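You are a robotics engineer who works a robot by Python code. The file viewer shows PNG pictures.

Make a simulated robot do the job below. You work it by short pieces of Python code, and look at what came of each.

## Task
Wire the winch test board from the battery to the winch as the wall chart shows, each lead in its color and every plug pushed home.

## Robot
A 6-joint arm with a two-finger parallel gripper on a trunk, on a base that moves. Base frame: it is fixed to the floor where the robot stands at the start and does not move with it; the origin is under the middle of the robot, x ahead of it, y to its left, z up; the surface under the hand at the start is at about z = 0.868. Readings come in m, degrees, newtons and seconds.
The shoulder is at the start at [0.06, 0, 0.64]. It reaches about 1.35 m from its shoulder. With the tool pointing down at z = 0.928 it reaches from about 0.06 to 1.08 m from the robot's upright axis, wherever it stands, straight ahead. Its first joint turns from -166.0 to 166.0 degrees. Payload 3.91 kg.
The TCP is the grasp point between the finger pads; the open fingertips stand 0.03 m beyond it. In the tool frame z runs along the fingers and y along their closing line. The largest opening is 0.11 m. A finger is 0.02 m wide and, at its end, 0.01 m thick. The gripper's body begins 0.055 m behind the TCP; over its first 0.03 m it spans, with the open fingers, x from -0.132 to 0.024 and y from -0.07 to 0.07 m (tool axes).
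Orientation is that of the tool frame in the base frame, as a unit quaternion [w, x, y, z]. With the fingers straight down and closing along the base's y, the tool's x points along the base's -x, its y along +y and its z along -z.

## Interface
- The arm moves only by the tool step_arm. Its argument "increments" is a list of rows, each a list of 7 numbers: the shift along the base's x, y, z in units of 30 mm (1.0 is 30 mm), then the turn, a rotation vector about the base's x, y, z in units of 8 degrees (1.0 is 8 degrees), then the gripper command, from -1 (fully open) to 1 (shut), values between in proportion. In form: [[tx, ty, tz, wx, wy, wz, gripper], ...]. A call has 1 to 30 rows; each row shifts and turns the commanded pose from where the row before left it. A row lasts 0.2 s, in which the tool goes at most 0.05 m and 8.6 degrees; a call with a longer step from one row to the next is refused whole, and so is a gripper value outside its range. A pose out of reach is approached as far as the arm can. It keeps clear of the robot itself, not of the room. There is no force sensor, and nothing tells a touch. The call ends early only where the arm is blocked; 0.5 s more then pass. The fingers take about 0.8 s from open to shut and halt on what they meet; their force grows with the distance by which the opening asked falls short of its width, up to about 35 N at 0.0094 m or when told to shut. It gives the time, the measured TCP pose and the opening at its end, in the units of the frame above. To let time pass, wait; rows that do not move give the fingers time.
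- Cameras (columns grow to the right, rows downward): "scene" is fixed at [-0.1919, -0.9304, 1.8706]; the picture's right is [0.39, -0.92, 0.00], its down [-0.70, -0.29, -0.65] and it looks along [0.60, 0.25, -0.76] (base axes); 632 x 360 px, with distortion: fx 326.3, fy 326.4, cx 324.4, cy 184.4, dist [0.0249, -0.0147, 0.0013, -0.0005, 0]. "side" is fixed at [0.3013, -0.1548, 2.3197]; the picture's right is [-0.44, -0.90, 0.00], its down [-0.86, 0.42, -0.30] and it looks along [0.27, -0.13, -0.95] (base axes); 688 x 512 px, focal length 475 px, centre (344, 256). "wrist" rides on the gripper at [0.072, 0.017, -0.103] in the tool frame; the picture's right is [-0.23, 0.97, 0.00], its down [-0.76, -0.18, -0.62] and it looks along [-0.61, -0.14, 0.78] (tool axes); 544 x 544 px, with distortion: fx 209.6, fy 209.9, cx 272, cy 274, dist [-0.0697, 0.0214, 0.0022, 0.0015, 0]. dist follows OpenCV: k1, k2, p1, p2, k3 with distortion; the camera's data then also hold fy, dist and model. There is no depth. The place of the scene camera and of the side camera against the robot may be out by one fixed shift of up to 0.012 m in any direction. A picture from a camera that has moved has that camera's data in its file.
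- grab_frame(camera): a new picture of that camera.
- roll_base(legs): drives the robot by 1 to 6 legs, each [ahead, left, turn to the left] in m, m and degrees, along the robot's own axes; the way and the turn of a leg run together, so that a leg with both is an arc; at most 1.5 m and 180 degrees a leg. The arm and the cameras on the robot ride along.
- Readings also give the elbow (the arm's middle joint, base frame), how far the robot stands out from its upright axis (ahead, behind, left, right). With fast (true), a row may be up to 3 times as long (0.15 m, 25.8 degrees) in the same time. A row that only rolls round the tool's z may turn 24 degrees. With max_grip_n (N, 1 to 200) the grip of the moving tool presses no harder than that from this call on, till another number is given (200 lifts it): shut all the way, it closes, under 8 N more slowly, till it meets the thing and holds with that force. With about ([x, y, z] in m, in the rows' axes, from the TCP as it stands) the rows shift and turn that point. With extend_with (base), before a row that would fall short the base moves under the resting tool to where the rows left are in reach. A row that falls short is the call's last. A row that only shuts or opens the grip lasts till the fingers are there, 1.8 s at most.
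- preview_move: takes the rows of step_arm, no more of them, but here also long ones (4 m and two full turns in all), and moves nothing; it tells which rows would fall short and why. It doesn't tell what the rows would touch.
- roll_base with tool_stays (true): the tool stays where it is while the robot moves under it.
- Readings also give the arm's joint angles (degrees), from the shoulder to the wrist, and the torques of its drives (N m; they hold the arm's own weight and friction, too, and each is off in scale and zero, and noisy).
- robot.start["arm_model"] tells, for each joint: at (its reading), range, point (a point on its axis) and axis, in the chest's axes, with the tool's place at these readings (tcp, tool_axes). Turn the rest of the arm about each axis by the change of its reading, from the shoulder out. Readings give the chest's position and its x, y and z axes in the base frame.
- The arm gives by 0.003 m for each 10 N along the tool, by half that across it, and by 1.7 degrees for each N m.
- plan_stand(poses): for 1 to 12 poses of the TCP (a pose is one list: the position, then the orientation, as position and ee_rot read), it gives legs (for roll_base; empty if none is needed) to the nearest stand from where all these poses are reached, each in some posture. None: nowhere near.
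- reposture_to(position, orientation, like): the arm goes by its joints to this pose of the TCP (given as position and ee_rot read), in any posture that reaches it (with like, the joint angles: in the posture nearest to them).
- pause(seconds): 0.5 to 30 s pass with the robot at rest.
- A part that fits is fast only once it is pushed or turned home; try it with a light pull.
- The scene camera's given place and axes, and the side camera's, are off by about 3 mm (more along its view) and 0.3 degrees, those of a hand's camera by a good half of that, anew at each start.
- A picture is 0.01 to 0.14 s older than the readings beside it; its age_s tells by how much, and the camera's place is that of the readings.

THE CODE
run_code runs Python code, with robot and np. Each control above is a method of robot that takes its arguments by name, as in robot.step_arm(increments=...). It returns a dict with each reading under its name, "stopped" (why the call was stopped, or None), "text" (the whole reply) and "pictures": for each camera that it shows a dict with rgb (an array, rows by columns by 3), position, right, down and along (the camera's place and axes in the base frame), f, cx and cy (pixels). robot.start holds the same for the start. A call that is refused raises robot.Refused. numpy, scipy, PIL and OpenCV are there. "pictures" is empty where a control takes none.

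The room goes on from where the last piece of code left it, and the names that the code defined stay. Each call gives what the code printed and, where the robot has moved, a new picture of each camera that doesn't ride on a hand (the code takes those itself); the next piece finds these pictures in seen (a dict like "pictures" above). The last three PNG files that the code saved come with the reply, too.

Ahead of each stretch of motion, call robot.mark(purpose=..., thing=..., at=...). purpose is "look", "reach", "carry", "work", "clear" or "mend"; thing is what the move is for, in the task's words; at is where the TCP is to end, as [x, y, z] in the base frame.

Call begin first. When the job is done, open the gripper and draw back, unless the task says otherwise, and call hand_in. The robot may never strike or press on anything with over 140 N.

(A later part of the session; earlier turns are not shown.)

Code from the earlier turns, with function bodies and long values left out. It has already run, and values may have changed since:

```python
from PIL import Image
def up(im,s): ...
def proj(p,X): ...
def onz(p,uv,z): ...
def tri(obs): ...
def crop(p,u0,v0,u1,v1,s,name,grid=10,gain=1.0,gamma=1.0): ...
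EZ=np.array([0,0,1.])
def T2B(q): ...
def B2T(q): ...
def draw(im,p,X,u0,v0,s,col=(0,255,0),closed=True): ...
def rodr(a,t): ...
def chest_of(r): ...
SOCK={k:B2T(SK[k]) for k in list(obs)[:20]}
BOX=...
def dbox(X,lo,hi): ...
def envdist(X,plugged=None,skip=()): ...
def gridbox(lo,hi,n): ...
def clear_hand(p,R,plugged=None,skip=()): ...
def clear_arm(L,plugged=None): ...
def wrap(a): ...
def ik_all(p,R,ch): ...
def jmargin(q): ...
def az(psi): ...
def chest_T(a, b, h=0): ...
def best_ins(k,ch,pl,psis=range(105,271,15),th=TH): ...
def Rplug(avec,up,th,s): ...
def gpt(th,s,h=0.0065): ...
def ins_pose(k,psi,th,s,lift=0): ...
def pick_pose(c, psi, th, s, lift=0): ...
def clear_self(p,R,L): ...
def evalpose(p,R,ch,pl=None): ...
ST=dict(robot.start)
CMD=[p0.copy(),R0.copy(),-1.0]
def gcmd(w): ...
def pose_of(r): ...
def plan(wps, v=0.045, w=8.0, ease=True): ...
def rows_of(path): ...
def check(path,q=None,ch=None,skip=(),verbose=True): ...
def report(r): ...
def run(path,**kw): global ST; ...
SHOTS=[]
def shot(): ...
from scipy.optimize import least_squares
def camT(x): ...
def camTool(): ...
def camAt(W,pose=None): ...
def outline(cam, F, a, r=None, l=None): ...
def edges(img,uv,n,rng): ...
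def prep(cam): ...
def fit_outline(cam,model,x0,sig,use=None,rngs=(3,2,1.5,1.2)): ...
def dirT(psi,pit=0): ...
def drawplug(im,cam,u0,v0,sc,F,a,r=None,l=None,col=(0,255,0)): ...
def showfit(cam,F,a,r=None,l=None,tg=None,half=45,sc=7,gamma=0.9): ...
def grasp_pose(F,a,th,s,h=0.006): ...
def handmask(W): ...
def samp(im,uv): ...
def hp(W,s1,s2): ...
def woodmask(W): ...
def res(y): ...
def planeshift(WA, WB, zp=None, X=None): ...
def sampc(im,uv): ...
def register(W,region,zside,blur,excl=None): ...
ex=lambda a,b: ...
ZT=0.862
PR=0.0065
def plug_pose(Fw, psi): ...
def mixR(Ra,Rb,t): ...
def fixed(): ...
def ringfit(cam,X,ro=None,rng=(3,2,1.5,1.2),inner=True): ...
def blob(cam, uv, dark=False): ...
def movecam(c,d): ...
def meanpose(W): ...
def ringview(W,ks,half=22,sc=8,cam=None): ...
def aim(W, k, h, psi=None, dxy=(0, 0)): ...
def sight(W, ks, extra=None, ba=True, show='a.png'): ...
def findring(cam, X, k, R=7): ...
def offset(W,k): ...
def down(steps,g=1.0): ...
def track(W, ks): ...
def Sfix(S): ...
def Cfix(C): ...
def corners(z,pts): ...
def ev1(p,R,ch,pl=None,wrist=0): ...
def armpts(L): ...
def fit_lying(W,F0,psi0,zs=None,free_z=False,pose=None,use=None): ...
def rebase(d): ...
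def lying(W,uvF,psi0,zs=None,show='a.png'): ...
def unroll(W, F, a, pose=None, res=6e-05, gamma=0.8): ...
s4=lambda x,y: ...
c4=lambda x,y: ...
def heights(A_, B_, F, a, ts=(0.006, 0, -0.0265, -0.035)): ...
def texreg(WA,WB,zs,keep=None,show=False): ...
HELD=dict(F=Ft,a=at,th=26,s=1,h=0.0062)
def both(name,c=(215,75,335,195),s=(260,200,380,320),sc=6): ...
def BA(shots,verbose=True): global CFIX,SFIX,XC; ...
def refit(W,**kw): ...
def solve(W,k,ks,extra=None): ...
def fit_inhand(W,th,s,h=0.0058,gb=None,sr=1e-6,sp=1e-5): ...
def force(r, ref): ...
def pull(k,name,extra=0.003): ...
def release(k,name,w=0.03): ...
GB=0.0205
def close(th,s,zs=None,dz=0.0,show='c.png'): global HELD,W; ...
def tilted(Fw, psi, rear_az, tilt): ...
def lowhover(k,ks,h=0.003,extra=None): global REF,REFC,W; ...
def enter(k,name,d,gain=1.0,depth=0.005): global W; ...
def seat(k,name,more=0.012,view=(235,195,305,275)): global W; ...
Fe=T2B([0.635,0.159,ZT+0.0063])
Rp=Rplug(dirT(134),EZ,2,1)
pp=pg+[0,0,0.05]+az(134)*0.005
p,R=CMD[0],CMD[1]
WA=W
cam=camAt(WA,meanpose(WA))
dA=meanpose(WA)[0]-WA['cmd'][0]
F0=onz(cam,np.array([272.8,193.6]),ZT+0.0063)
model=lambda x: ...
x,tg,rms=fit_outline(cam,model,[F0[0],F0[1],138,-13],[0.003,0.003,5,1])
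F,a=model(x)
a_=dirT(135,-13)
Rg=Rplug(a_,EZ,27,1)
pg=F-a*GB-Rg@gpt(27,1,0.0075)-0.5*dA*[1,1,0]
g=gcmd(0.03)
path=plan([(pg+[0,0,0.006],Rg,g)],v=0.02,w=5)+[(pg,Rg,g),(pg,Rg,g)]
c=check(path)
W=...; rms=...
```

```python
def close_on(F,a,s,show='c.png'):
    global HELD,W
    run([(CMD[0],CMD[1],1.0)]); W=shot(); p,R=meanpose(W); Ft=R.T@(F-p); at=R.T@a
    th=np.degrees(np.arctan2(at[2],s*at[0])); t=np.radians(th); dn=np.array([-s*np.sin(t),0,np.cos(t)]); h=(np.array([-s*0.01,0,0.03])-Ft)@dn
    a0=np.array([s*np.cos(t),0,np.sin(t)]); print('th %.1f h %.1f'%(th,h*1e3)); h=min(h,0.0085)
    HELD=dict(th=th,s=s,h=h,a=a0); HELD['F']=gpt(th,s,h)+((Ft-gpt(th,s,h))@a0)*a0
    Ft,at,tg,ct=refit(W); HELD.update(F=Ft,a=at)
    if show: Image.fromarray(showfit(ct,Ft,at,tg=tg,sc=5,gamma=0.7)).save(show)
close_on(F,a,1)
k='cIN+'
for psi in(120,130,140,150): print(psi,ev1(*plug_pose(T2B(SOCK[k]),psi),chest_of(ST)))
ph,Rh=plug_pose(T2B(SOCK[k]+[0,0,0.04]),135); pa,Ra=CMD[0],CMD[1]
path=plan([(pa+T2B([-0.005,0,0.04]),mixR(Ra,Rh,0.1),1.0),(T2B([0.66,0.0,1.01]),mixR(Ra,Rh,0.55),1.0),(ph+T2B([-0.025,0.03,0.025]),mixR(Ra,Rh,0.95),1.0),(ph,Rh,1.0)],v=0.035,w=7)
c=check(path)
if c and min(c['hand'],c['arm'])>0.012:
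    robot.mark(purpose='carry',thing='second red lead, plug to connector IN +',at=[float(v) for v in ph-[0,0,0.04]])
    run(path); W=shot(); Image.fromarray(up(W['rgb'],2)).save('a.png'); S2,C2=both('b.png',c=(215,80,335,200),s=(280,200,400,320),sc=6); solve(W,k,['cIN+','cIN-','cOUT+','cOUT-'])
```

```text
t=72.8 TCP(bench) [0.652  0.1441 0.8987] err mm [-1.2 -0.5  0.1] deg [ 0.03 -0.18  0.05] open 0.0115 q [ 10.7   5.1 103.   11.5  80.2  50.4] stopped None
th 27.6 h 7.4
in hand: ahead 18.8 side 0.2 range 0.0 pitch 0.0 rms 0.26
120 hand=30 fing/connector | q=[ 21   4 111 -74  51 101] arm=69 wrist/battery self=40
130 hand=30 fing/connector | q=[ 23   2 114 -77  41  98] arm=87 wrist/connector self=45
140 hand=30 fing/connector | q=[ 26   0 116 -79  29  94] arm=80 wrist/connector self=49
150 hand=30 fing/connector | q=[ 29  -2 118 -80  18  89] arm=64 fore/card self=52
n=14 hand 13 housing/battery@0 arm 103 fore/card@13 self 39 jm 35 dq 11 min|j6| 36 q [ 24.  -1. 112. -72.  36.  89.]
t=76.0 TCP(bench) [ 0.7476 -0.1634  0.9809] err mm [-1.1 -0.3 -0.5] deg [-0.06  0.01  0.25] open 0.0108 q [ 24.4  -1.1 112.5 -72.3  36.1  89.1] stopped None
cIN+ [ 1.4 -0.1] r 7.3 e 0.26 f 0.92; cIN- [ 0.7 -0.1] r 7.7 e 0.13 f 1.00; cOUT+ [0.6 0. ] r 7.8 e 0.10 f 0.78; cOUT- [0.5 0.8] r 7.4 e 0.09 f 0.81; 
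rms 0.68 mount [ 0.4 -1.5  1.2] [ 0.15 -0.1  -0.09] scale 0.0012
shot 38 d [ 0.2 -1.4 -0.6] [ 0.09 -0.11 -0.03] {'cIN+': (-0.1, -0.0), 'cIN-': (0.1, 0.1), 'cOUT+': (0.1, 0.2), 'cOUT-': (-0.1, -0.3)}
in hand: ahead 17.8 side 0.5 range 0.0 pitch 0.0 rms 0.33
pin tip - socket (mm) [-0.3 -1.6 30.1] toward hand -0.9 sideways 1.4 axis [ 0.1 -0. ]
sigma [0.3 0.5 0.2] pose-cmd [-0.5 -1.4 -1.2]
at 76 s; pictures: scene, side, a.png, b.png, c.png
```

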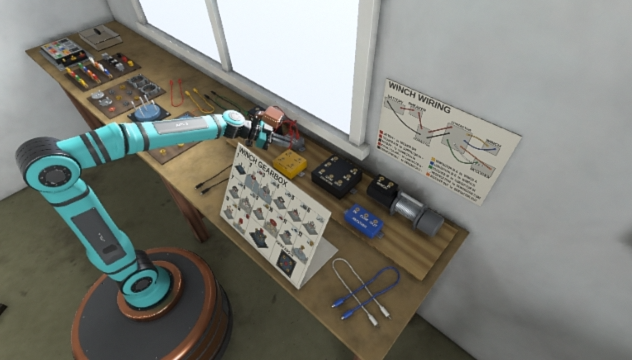

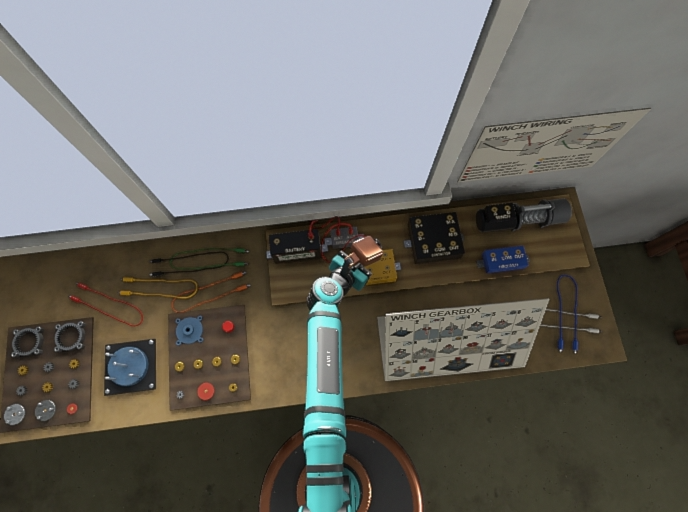

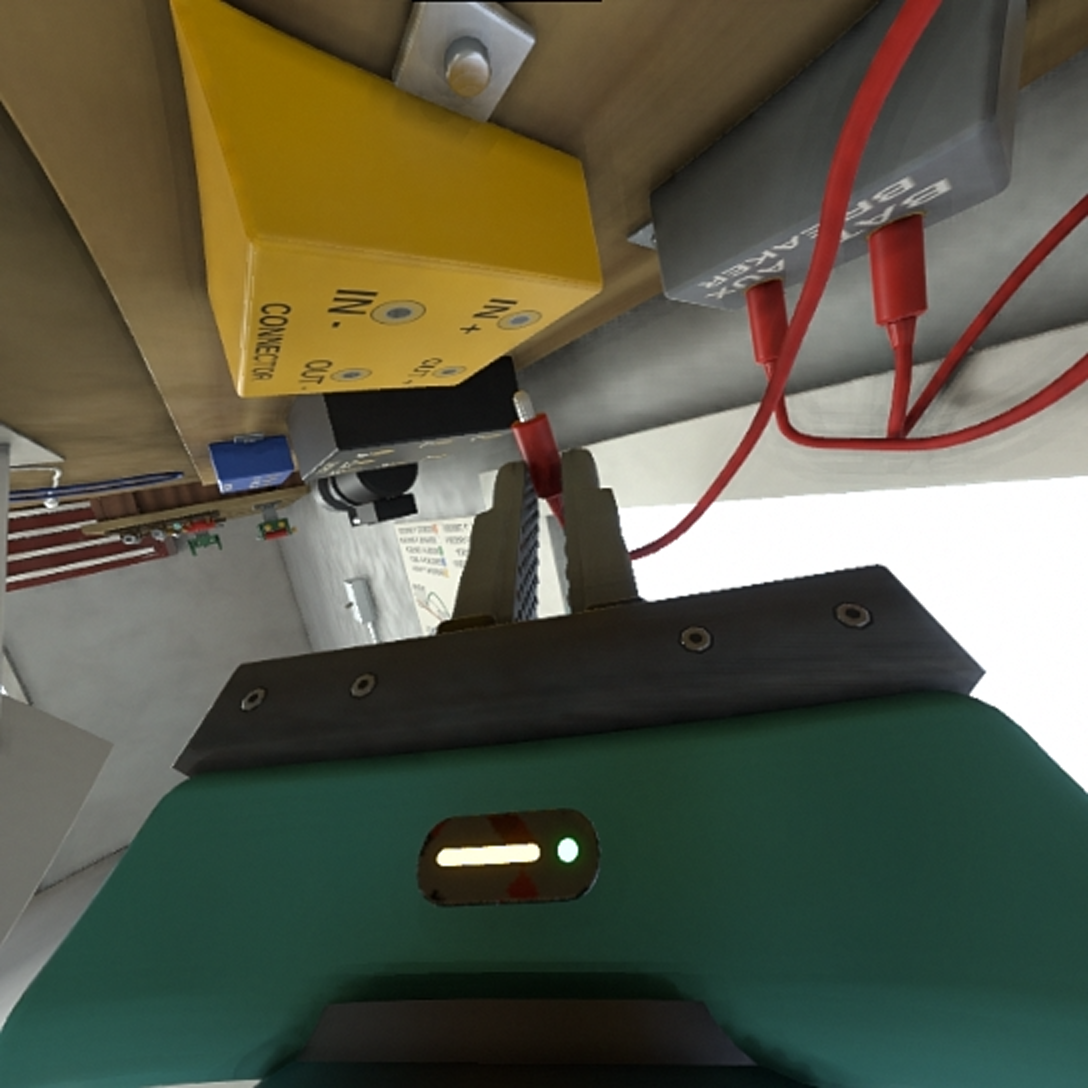

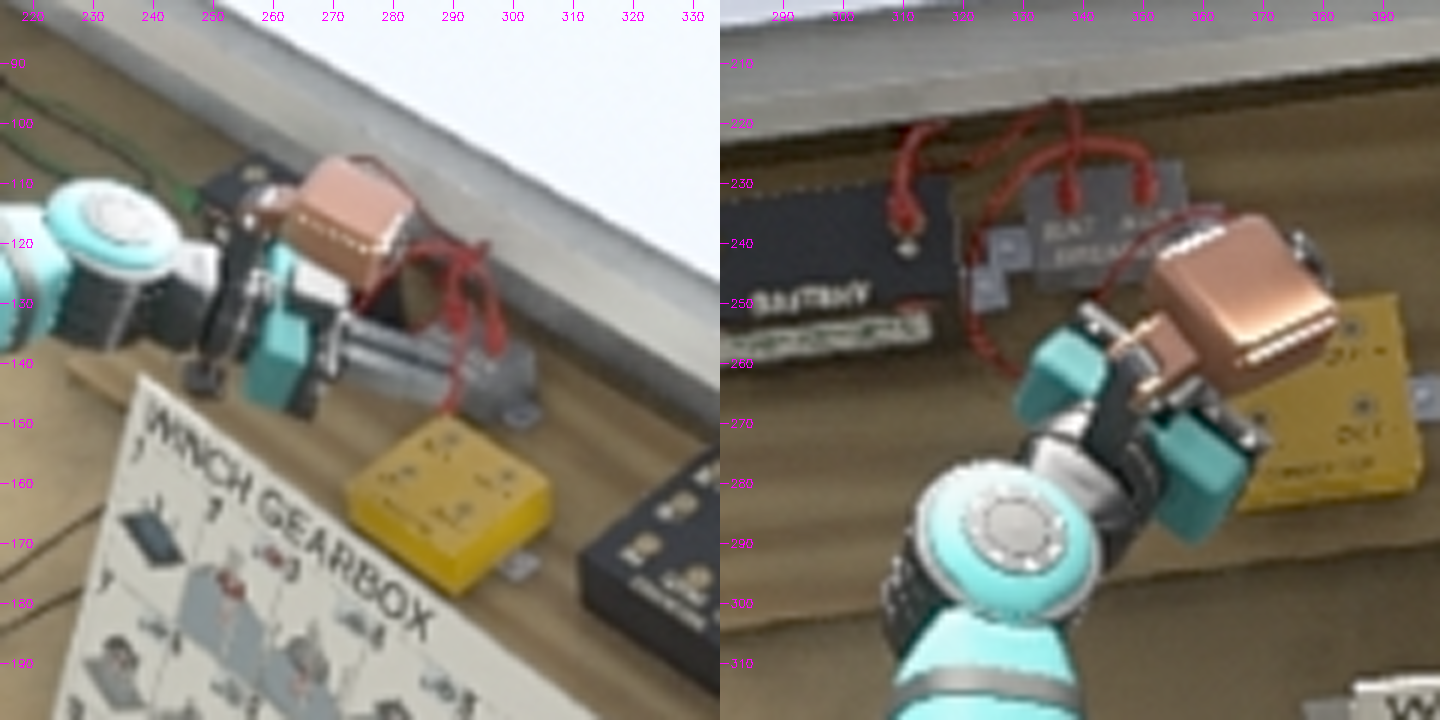

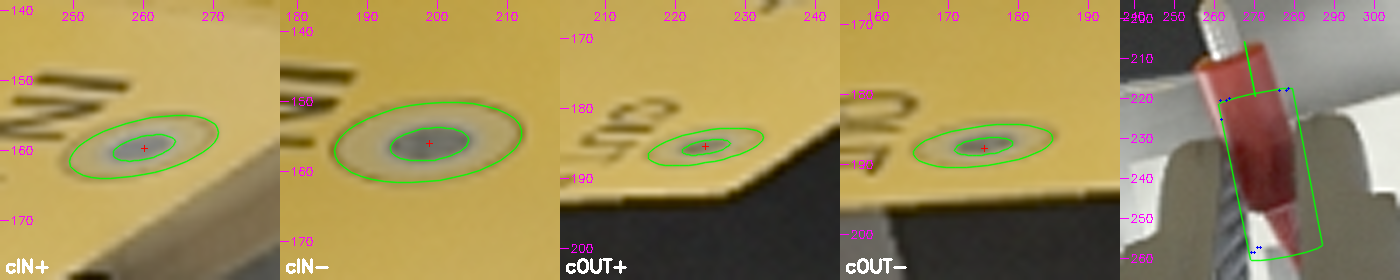

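```python
W2=shot(); i0=crop(SHOTS[-3],240,185,305,275,9,None,gamma=0.7,grid=5); i1=crop(W2,240,185,305,275,9,None,gamma=0.6,grid=5)
S2,C2=fixed(); p,R=W['pose']; i2=crop(Cfix(C2),275,122,305,162,20,None,gamma=0.7,grid=5)
drawplug(i2,CFIX,275,122,20,p+R@(HELD['F']+0.008*HELD['a']),R@HELD['a'])
for sy in(-1,1): draw(i2,CFIX,np.array([[-.01,.016*sy,.03],[.01,.016*sy,.03],[.01,.016*sy,-.045],[-.01,.016*sy,-.045]])@R.T+p,275,122,20,(0,255,255))
Image.fromarray(np.hstack([i0[:800],i1[:800],i2])).save('a.png')
```

```text
at 76 s; pictures: a.png
```

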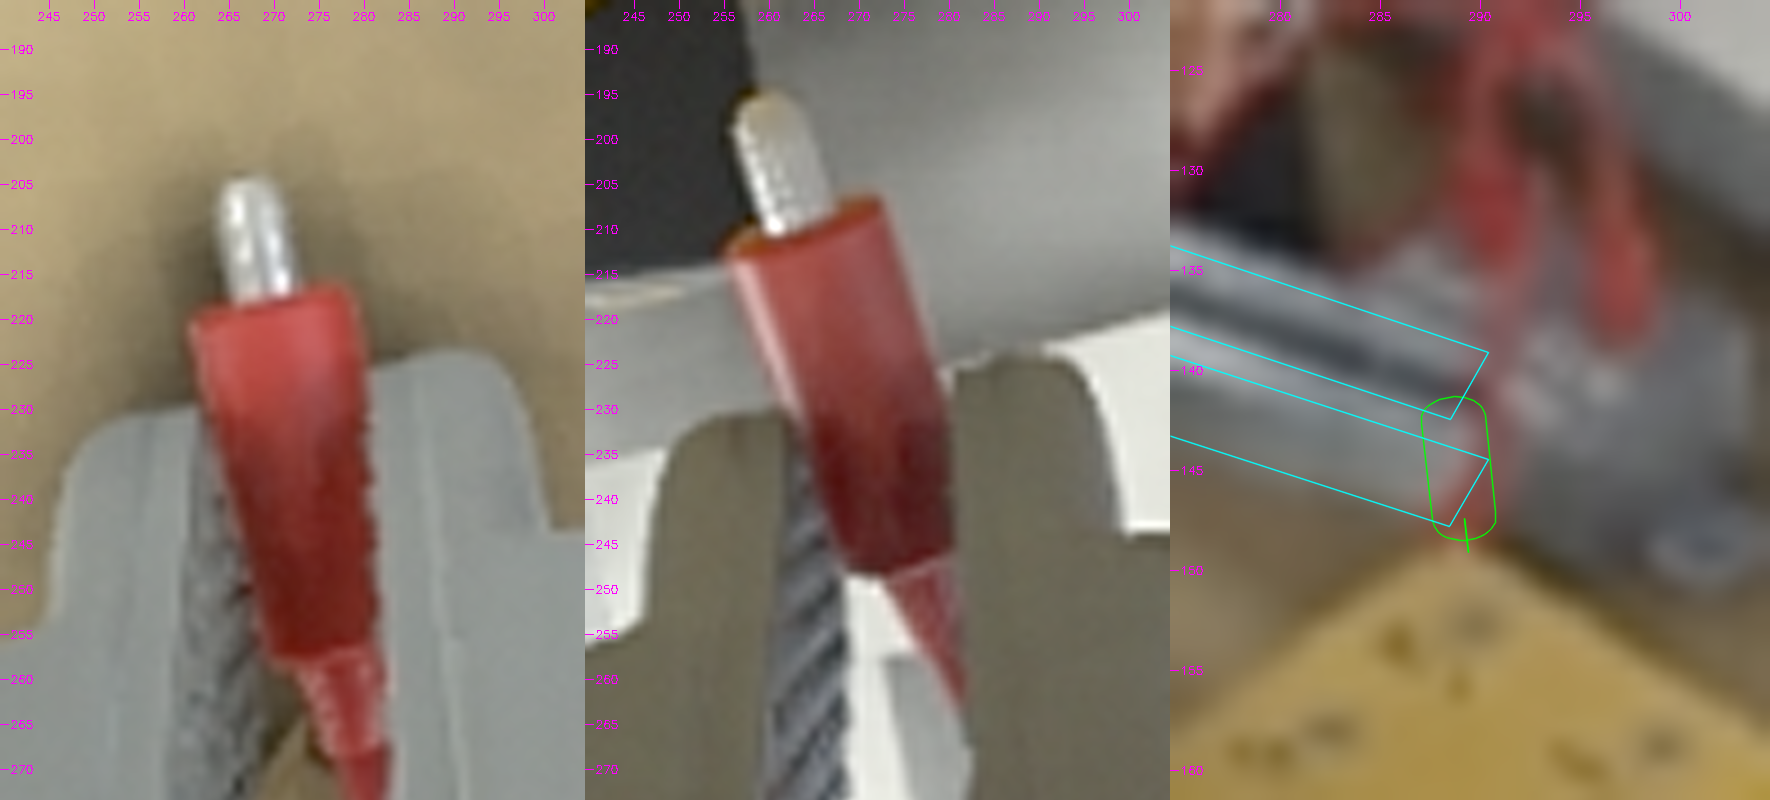

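```python
def board_height():
    cam=camAt(SHOTS[34],meanpose(SHOTS[34])); return cam
ZB=0.872
R1=Rplug(az(101),EZ,18,1); cG=T2B([0.695,0.092,ZB+0.0065]); p1=cG-R1@gpt(18,1,0.0065)+[0,0,0.004]
pa,Ra=CMD[0],CMD[1]
path=plan([(pa+T2B([-0.02,0.04,0.015]),mixR(Ra,R1,0.15),1.0),(T2B([0.70,0.03,0.965]),mixR(Ra,R1,0.75),1.0),(p1+[0,0,0.012],R1,1.0)],v=0.03,w=7)+[(p1,R1,1.0)]; c=check(path)
Rg=Rplug(az(101),EZ,27,1); print(ev1(cG-Rg@gpt(27,1,0.006),Rg,chest_of(ST)))
if c and min(c['hand'],c['arm'])>0.012:
    robot.mark(purpose='mend',thing='second red lead, lay the slipped plug flat on the board',at=[float(v) for v in p1])
    run(path); Wl=shot(); run([(p1,R1,gcmd(0.05))]); W=shot()
    Image.fromarray(np.hstack([crop(w,200,160,360,320,5,None,gamma=0.8) for w in(Wl,W)])).save('a.png'); both('b.png',c=(200,80,320,200),s=(250,200,370,320))
```

```text
n=15 hand 26 body/battery@14 arm 74 wrist/battery@14 self 36 jm 36 dq 11 min|j6| 39 q [ 19.   7. 101.  18.  77.  74.]
hand=24 body/battery | q=[ 21   8 101  27  79  70] arm=63 wrist/battery self=36
t=79.6 TCP(bench) [0.695  0.0823 0.9117] err mm [-1.6 -1.7  4.1] deg [ 0.18  0.05 -0.  ] open 0.0107 q [ 18.9   6.3 100.8  18.4  76.9  74. ] stopped None
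t=80.2 TCP(bench) [0.6971 0.0822 0.9072] err mm [ 0.5 -1.7 -0.4] deg [ 0.28 -0.   -0.01] open 0.0494 q [ 18.9   6.3 101.   18.4  76.8  73.9] stopped None
at 81 s; pictures: scene, side, a.png, b.png
```

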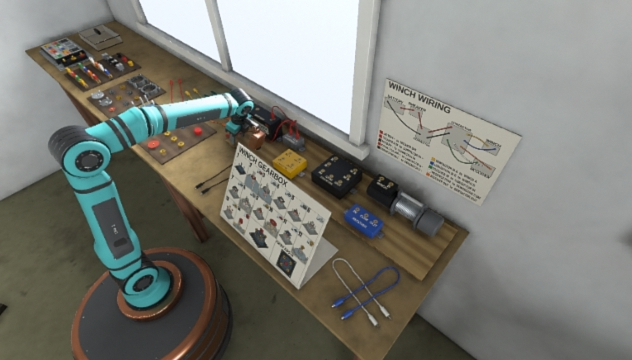

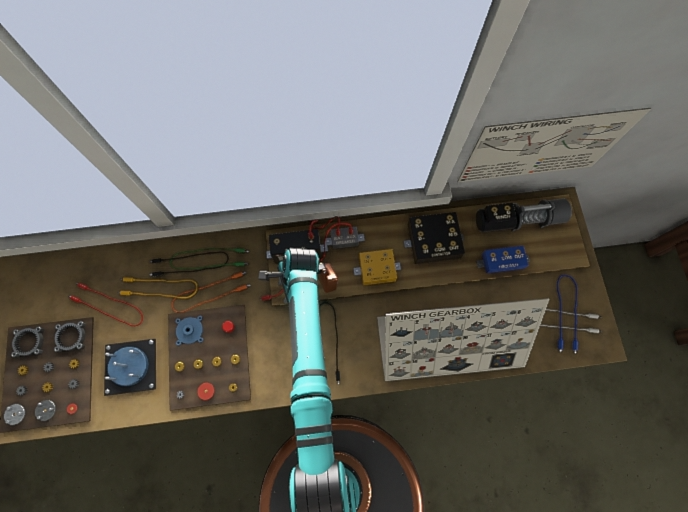

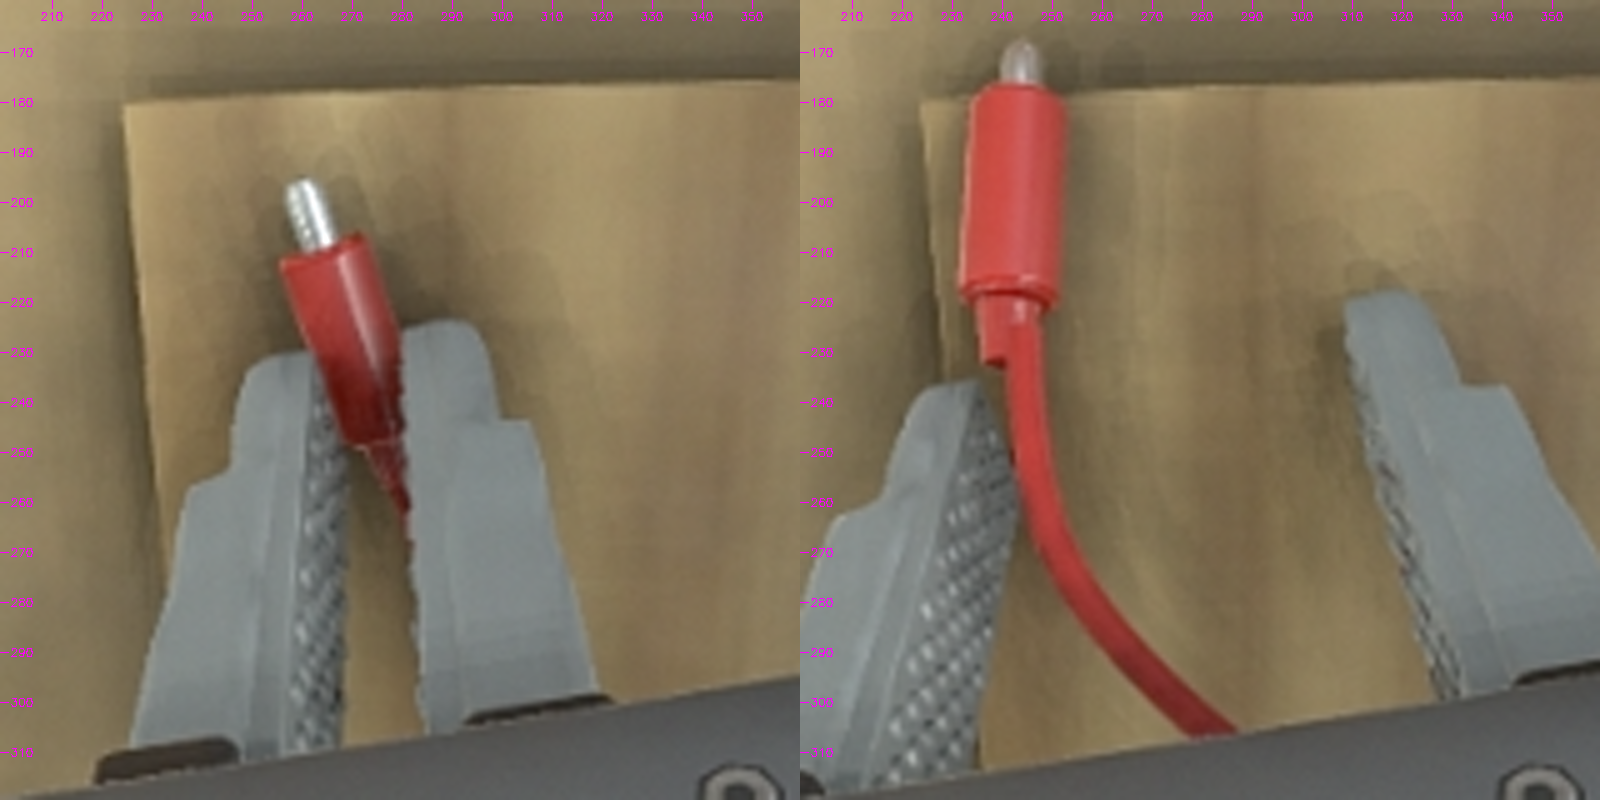

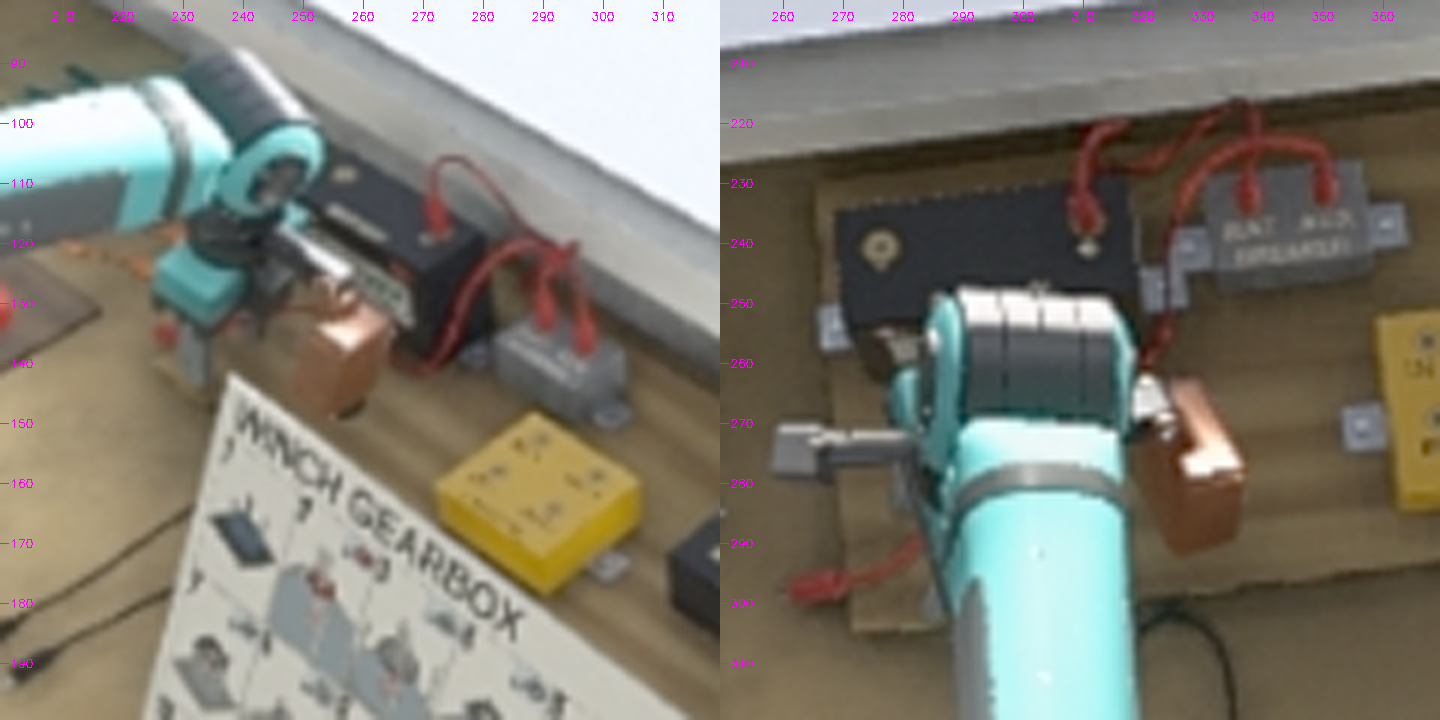

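```python
W=shot(); crop(W,170,110,370,330,4.5,'a.png',gamma=0.8); S2,C2=both('b.png',c=(205,105,275,165),s=(245,255,315,315),sc=12)
```

```text
at 81 s; pictures: a.png, b.png
```

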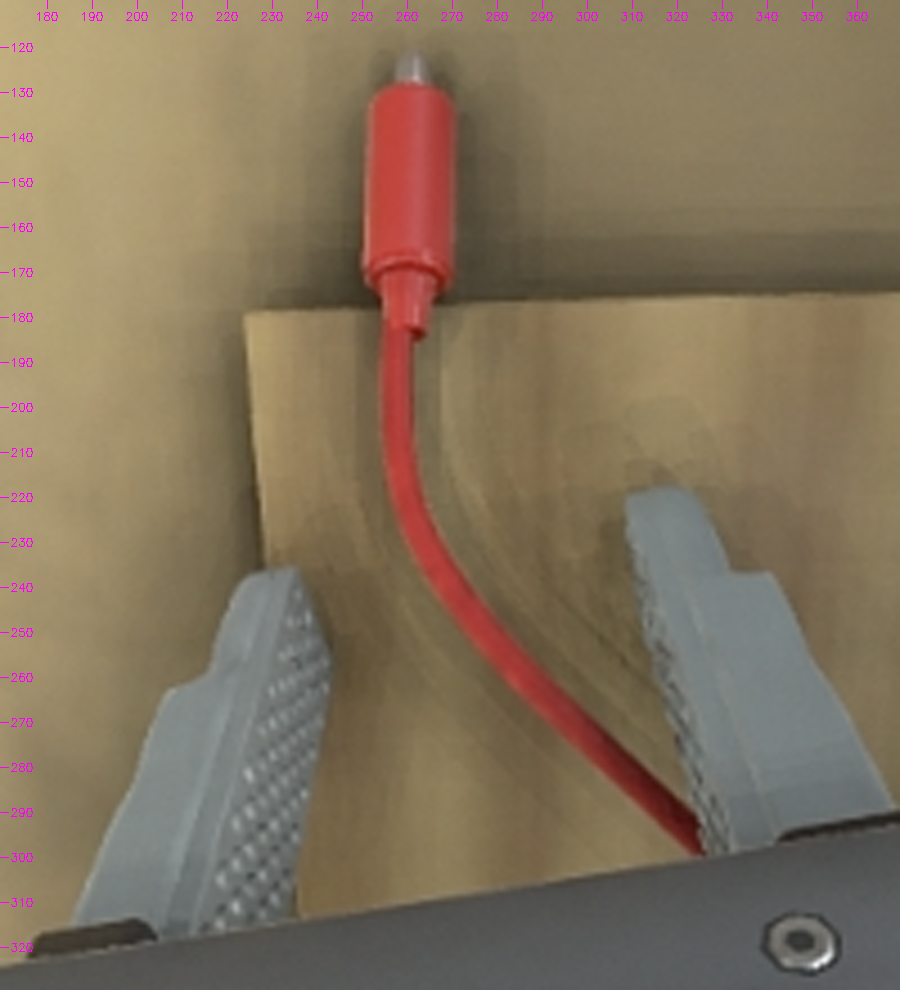

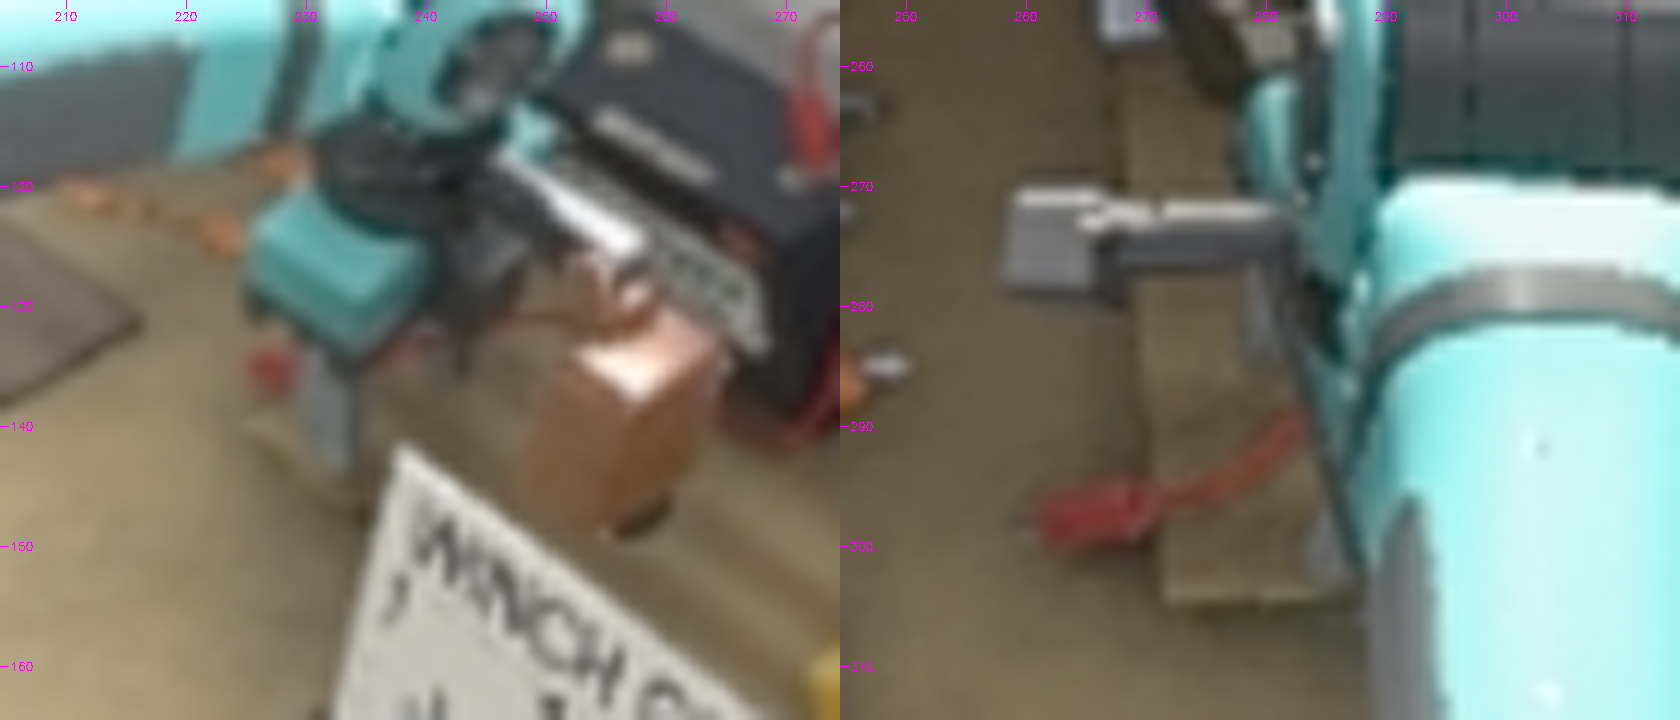

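```python
cam=camAt(W,meanpose(W)); F0=onz(cam,np.array([261.2,130.5]),ZT+0.006)
model=lambda x:(np.array([x[0],x[1],ZT+PR*np.cos(np.radians(x[3]))]),dirT(x[2],x[3]))
x,tg,rms=fit_outline(cam,model,[F0[0],F0[1],92,-20],[0.003,0.003,5,8]); F,a=model(x); print(B2T(F),x[2:],rms)
Image.fromarray(showfit(cam,F,a,tg=tg)).save('c.png'); Wq=W; xq=x
a_=dirT(x[2],-20); Rg=Rplug(a_,EZ,30,1); pg=F-a_*0.019-Rg@gpt(30,1,0.006); print(ev1(pg,Rg,chest_of(ST)))
Rp=Rplug(dirT(x[2]),EZ,2,1); pp=pg+[0,0,0.035]+az(x[2])*0.008; g=gcmd(0.04)
path=plan([(CMD[0]+[0,0,0.022]+az(100)*0.005,mixR(CMD[1],Rp,0.3),gcmd(0.05)),(pp,Rp,g)],v=0.03); c=check(path)
robot.mark(purpose='mend',thing='second red lead, grip the free plug anew',at=[float(v) for v in pg])
run(path); W=shot(); WA=W; crop(W,170,130,390,330,4.5,'a.png',gamma=0.8); print(proj(camAt(W,meanpose(W)),F))
```

```text
[0.687  0.1622 0.8679] [ 90.034  -24.4984] 0.16416800163514952
hand=43 body/battery | q=[ 11   5 102  10  71  95] arm=87 wrist/battery self=32
n=5 hand 28 body/battery@0 arm 85 wrist/battery@0 self 28 jm 38 dq 7 min|j6| 76 q [  8.   5.  99.   2.  76. 101.]
t=82.2 TCP(bench) [0.685  0.1509 0.9357] err mm [-2.  -0.7 -0.5] deg [-0.12  0.07 -0.36] open 0.0408 q [  7.5   4.7  98.8   1.9  76.  101.1] stopped None
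[273.2982 207.8654]
at 82 s; pictures: scene, side, c.png, a.png
```

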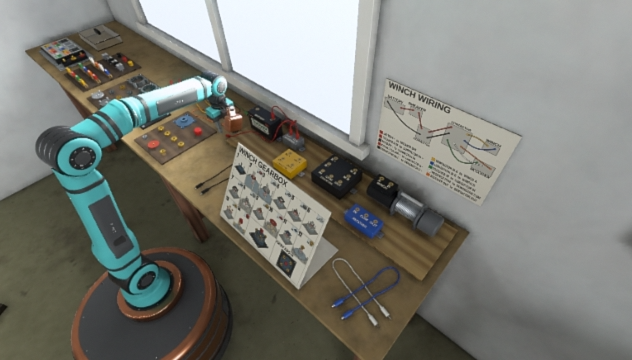

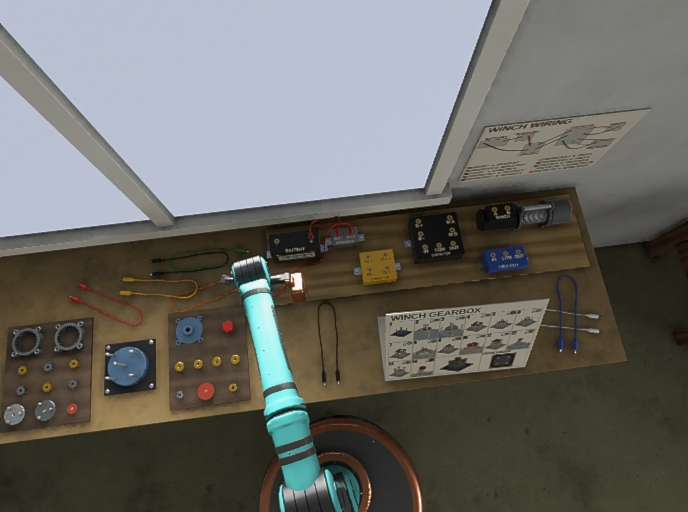

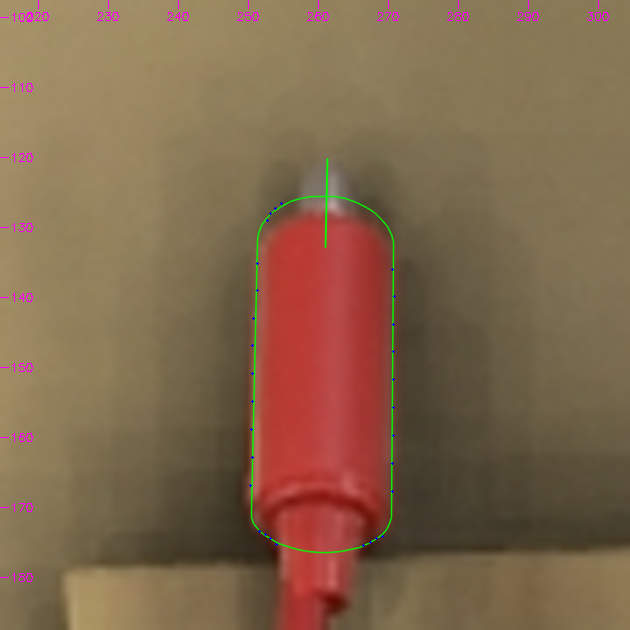

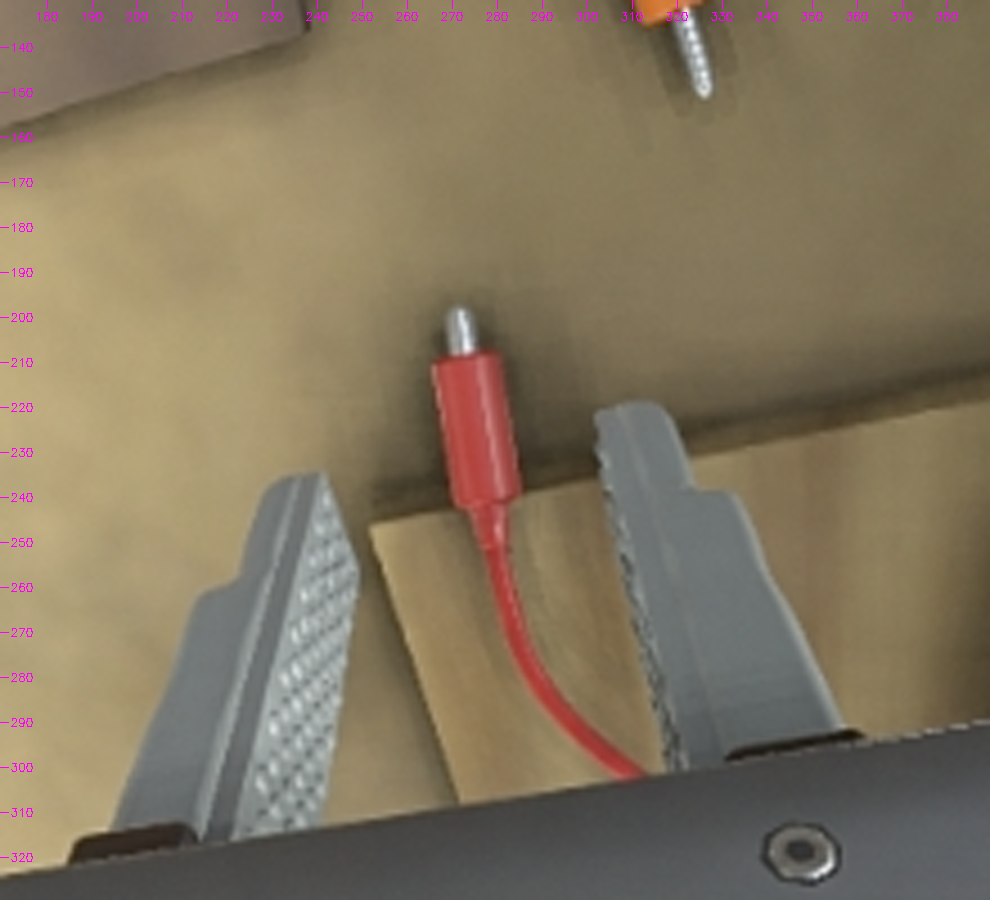

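```python
def fit2(cams,x0,zs,free_z=False):
    model=lambda x:(np.array([x[0],x[1],zs+PR*np.cos(np.radians(x[3]))+x[4]]),dirT(x[2],x[3]))
    x=np.array(x0,float); imgs=[prep(c) for c in cams]
    for rng in(3,2,1.5,1.2):
        T_=[]
        for cam,img in zip(cams,imgs):
            P_,Tn,kd=outline(cam,*model(x)); uv=proj(cam,P_); tt=proj(cam,P_+Tn*1e-4)-uv; tt/=np.linalg.norm(tt,axis=1)[:,None]; n=np.c_[-tt[:,1],tt[:,0]]
            d,g=edges(img,uv,n,rng); T_.append((uv+n*d[:,None],n,np.clip(g/25,0,1)))
        f=lambda y:np.concatenate([w*((proj(c,outline(c,*model(y))[0])-tg)*n).sum(1)/0.25 for c,(tg,n,w) in zip(cams,T_)]+[[y[4]/(0.003 if free_z else 1e-5)]])
        s_=least_squares(f,x,loss='soft_l1',x_scale=[1e-3,1e-3,1,1,1e-3]); x=s_.x
    F,a=model(x); print('face',B2T(F),'psi %.1f pitch %.1f dz %.1f rms %.2f'%(x[2],x[3],x[4]*1e3,0.25*np.sqrt(np.mean(s_.fun**2)))); return F,a,x
strip=lambda c:{k:v for k,v in c.items() if k!='cmd'}
A_,B_=texreg(WA,Wq,ZT,keep=lambda X:(X[:,0]>0.4)&((X[:,0]<0.645)|(X[:,1]>0.15))&(X[:,1]<0.21)&(X[:,1]>0.0))
F0=onz(A_,np.array([273.3,209]),ZT+0.006)
F,a,x=fit2([A_,B_],[F0[0],F0[1],90,-22,0],ZT,True); F,a,x=fit2([A_,B_],[F0[0],F0[1],90,-22,0],ZT)
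Image.fromarray(np.vstack([unroll(strip(A_),F,a),unroll(strip(B_),F,a)])).save('a.png')
for n,u1,u2 in[('board corner',(251.6,246.0),(223.8,178.6)),('tip',(271.7,199.8),(261.2,122.8)),('relief end',(279.8,251),(259.8,183))]:
    X,e=tri([(A_,np.array(u1)),(B_,np.array(u2))]); print(n,B2T(X),e)
```

```text
texreg [-0.7  1.1 -0.3] [-0.2   0.08  0.11] 10189 corr 0.71
face [0.6863 0.1614 0.8682] psi 88.6 pitch -19.1 dz 0.1 rms 0.37
face [0.6863 0.1614 0.8681] psi 88.6 pitch -19.1 dz 0.0 rms 0.37
board corner [0.6603 0.1344 0.874 ] [array([-0.1,  0. ]), array([ 0.1, -0. ])]
tip [0.6869 0.1687 0.8668] [array([-0.4,  0.1]), array([ 0.5, -0. ])]
relief end [0.6859 0.1301 0.8852] [array([ 0.6, -0.2]), array([-0.9,  0.1])]
at 82 s; pictures: a.png
```

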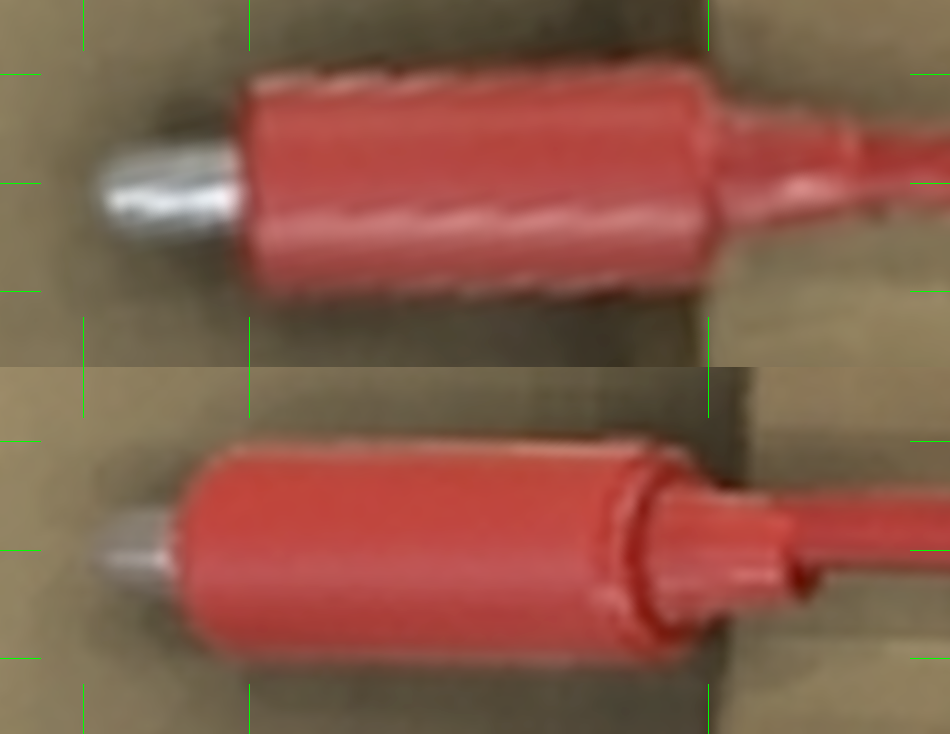

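```python
ZB=0.874; BOX['board'][1][2]=ZB
dA=meanpose(WA)[0]-WA['cmd'][0]
a_=dirT(87.5,-20); Rg=Rplug(a_,EZ,33,1); pg=F-a_*0.0185-Rg@gpt(33,1,0.0065)-0.7*dA*[1,1,0]
print('low corner',B2T(pg+Rg@[-0.01,0,0.03]),'front corner',B2T(pg+Rg@[0.01,0,0.03]))
g=gcmd(0.028); path=plan([(pg+[0,0,0.006],Rg,g)],v=0.02,w=5)+[(pg,Rg,g),(pg,Rg,g)]; c=check(path)
run(path); print(ST['joint torques']); W=shot()
A_,B_=texreg(W,WA,ZT,keep=lambda X:(X[:,0]>0.4)&((X[:,0]<0.645)|(X[:,1]>0.15))&(X[:,1]<0.21)&(X[:,1]>0.0))
F,a,x=fit2([A_,B_],x,ZT,True); F,a,x=fit2([A_,B_],x,ZT)
Image.fromarray(np.vstack([unroll(strip(A_),F,a),unroll(strip(B_),F,a)])).save('a.png'); crop(W,190,170,370,320,5,'b.png',gamma=0.8)
```

```text
low corner [0.6864 0.1391 0.8694] front corner [0.6873 0.1586 0.8739]
n=6 hand 44 fing/board@4 arm 88 wrist/battery@4 self 29 jm 40 dq 4 min|j6| 70 q [ 12.   5. 103.  14.  70.  95.]
t=84.0 TCP(bench) [0.686  0.1429 0.9004] err mm [-0.5  0.8 -0.4] deg [-0.1  -0.04 -0.11] open 0.0278 q [ 11.7   4.6 103.4  13.5  70.1  95.4] stopped None
[0.22, -37.48, -0.17, -13.95, 0.12, 0.01, 0.01]
texreg [-0.9  0.2  1. ] [-0.17 -0.11  0.11] 12856 corr 0.77
face [0.6861 0.1603 0.8673] psi 87.4 pitch -19.4 dz -0.9 rms 0.35
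face [0.6862 0.1606 0.8681] psi 87.3 pitch -19.4 dz -0.0 rms 0.39
at 84 s; pictures: scene, side, a.png, b.png
```

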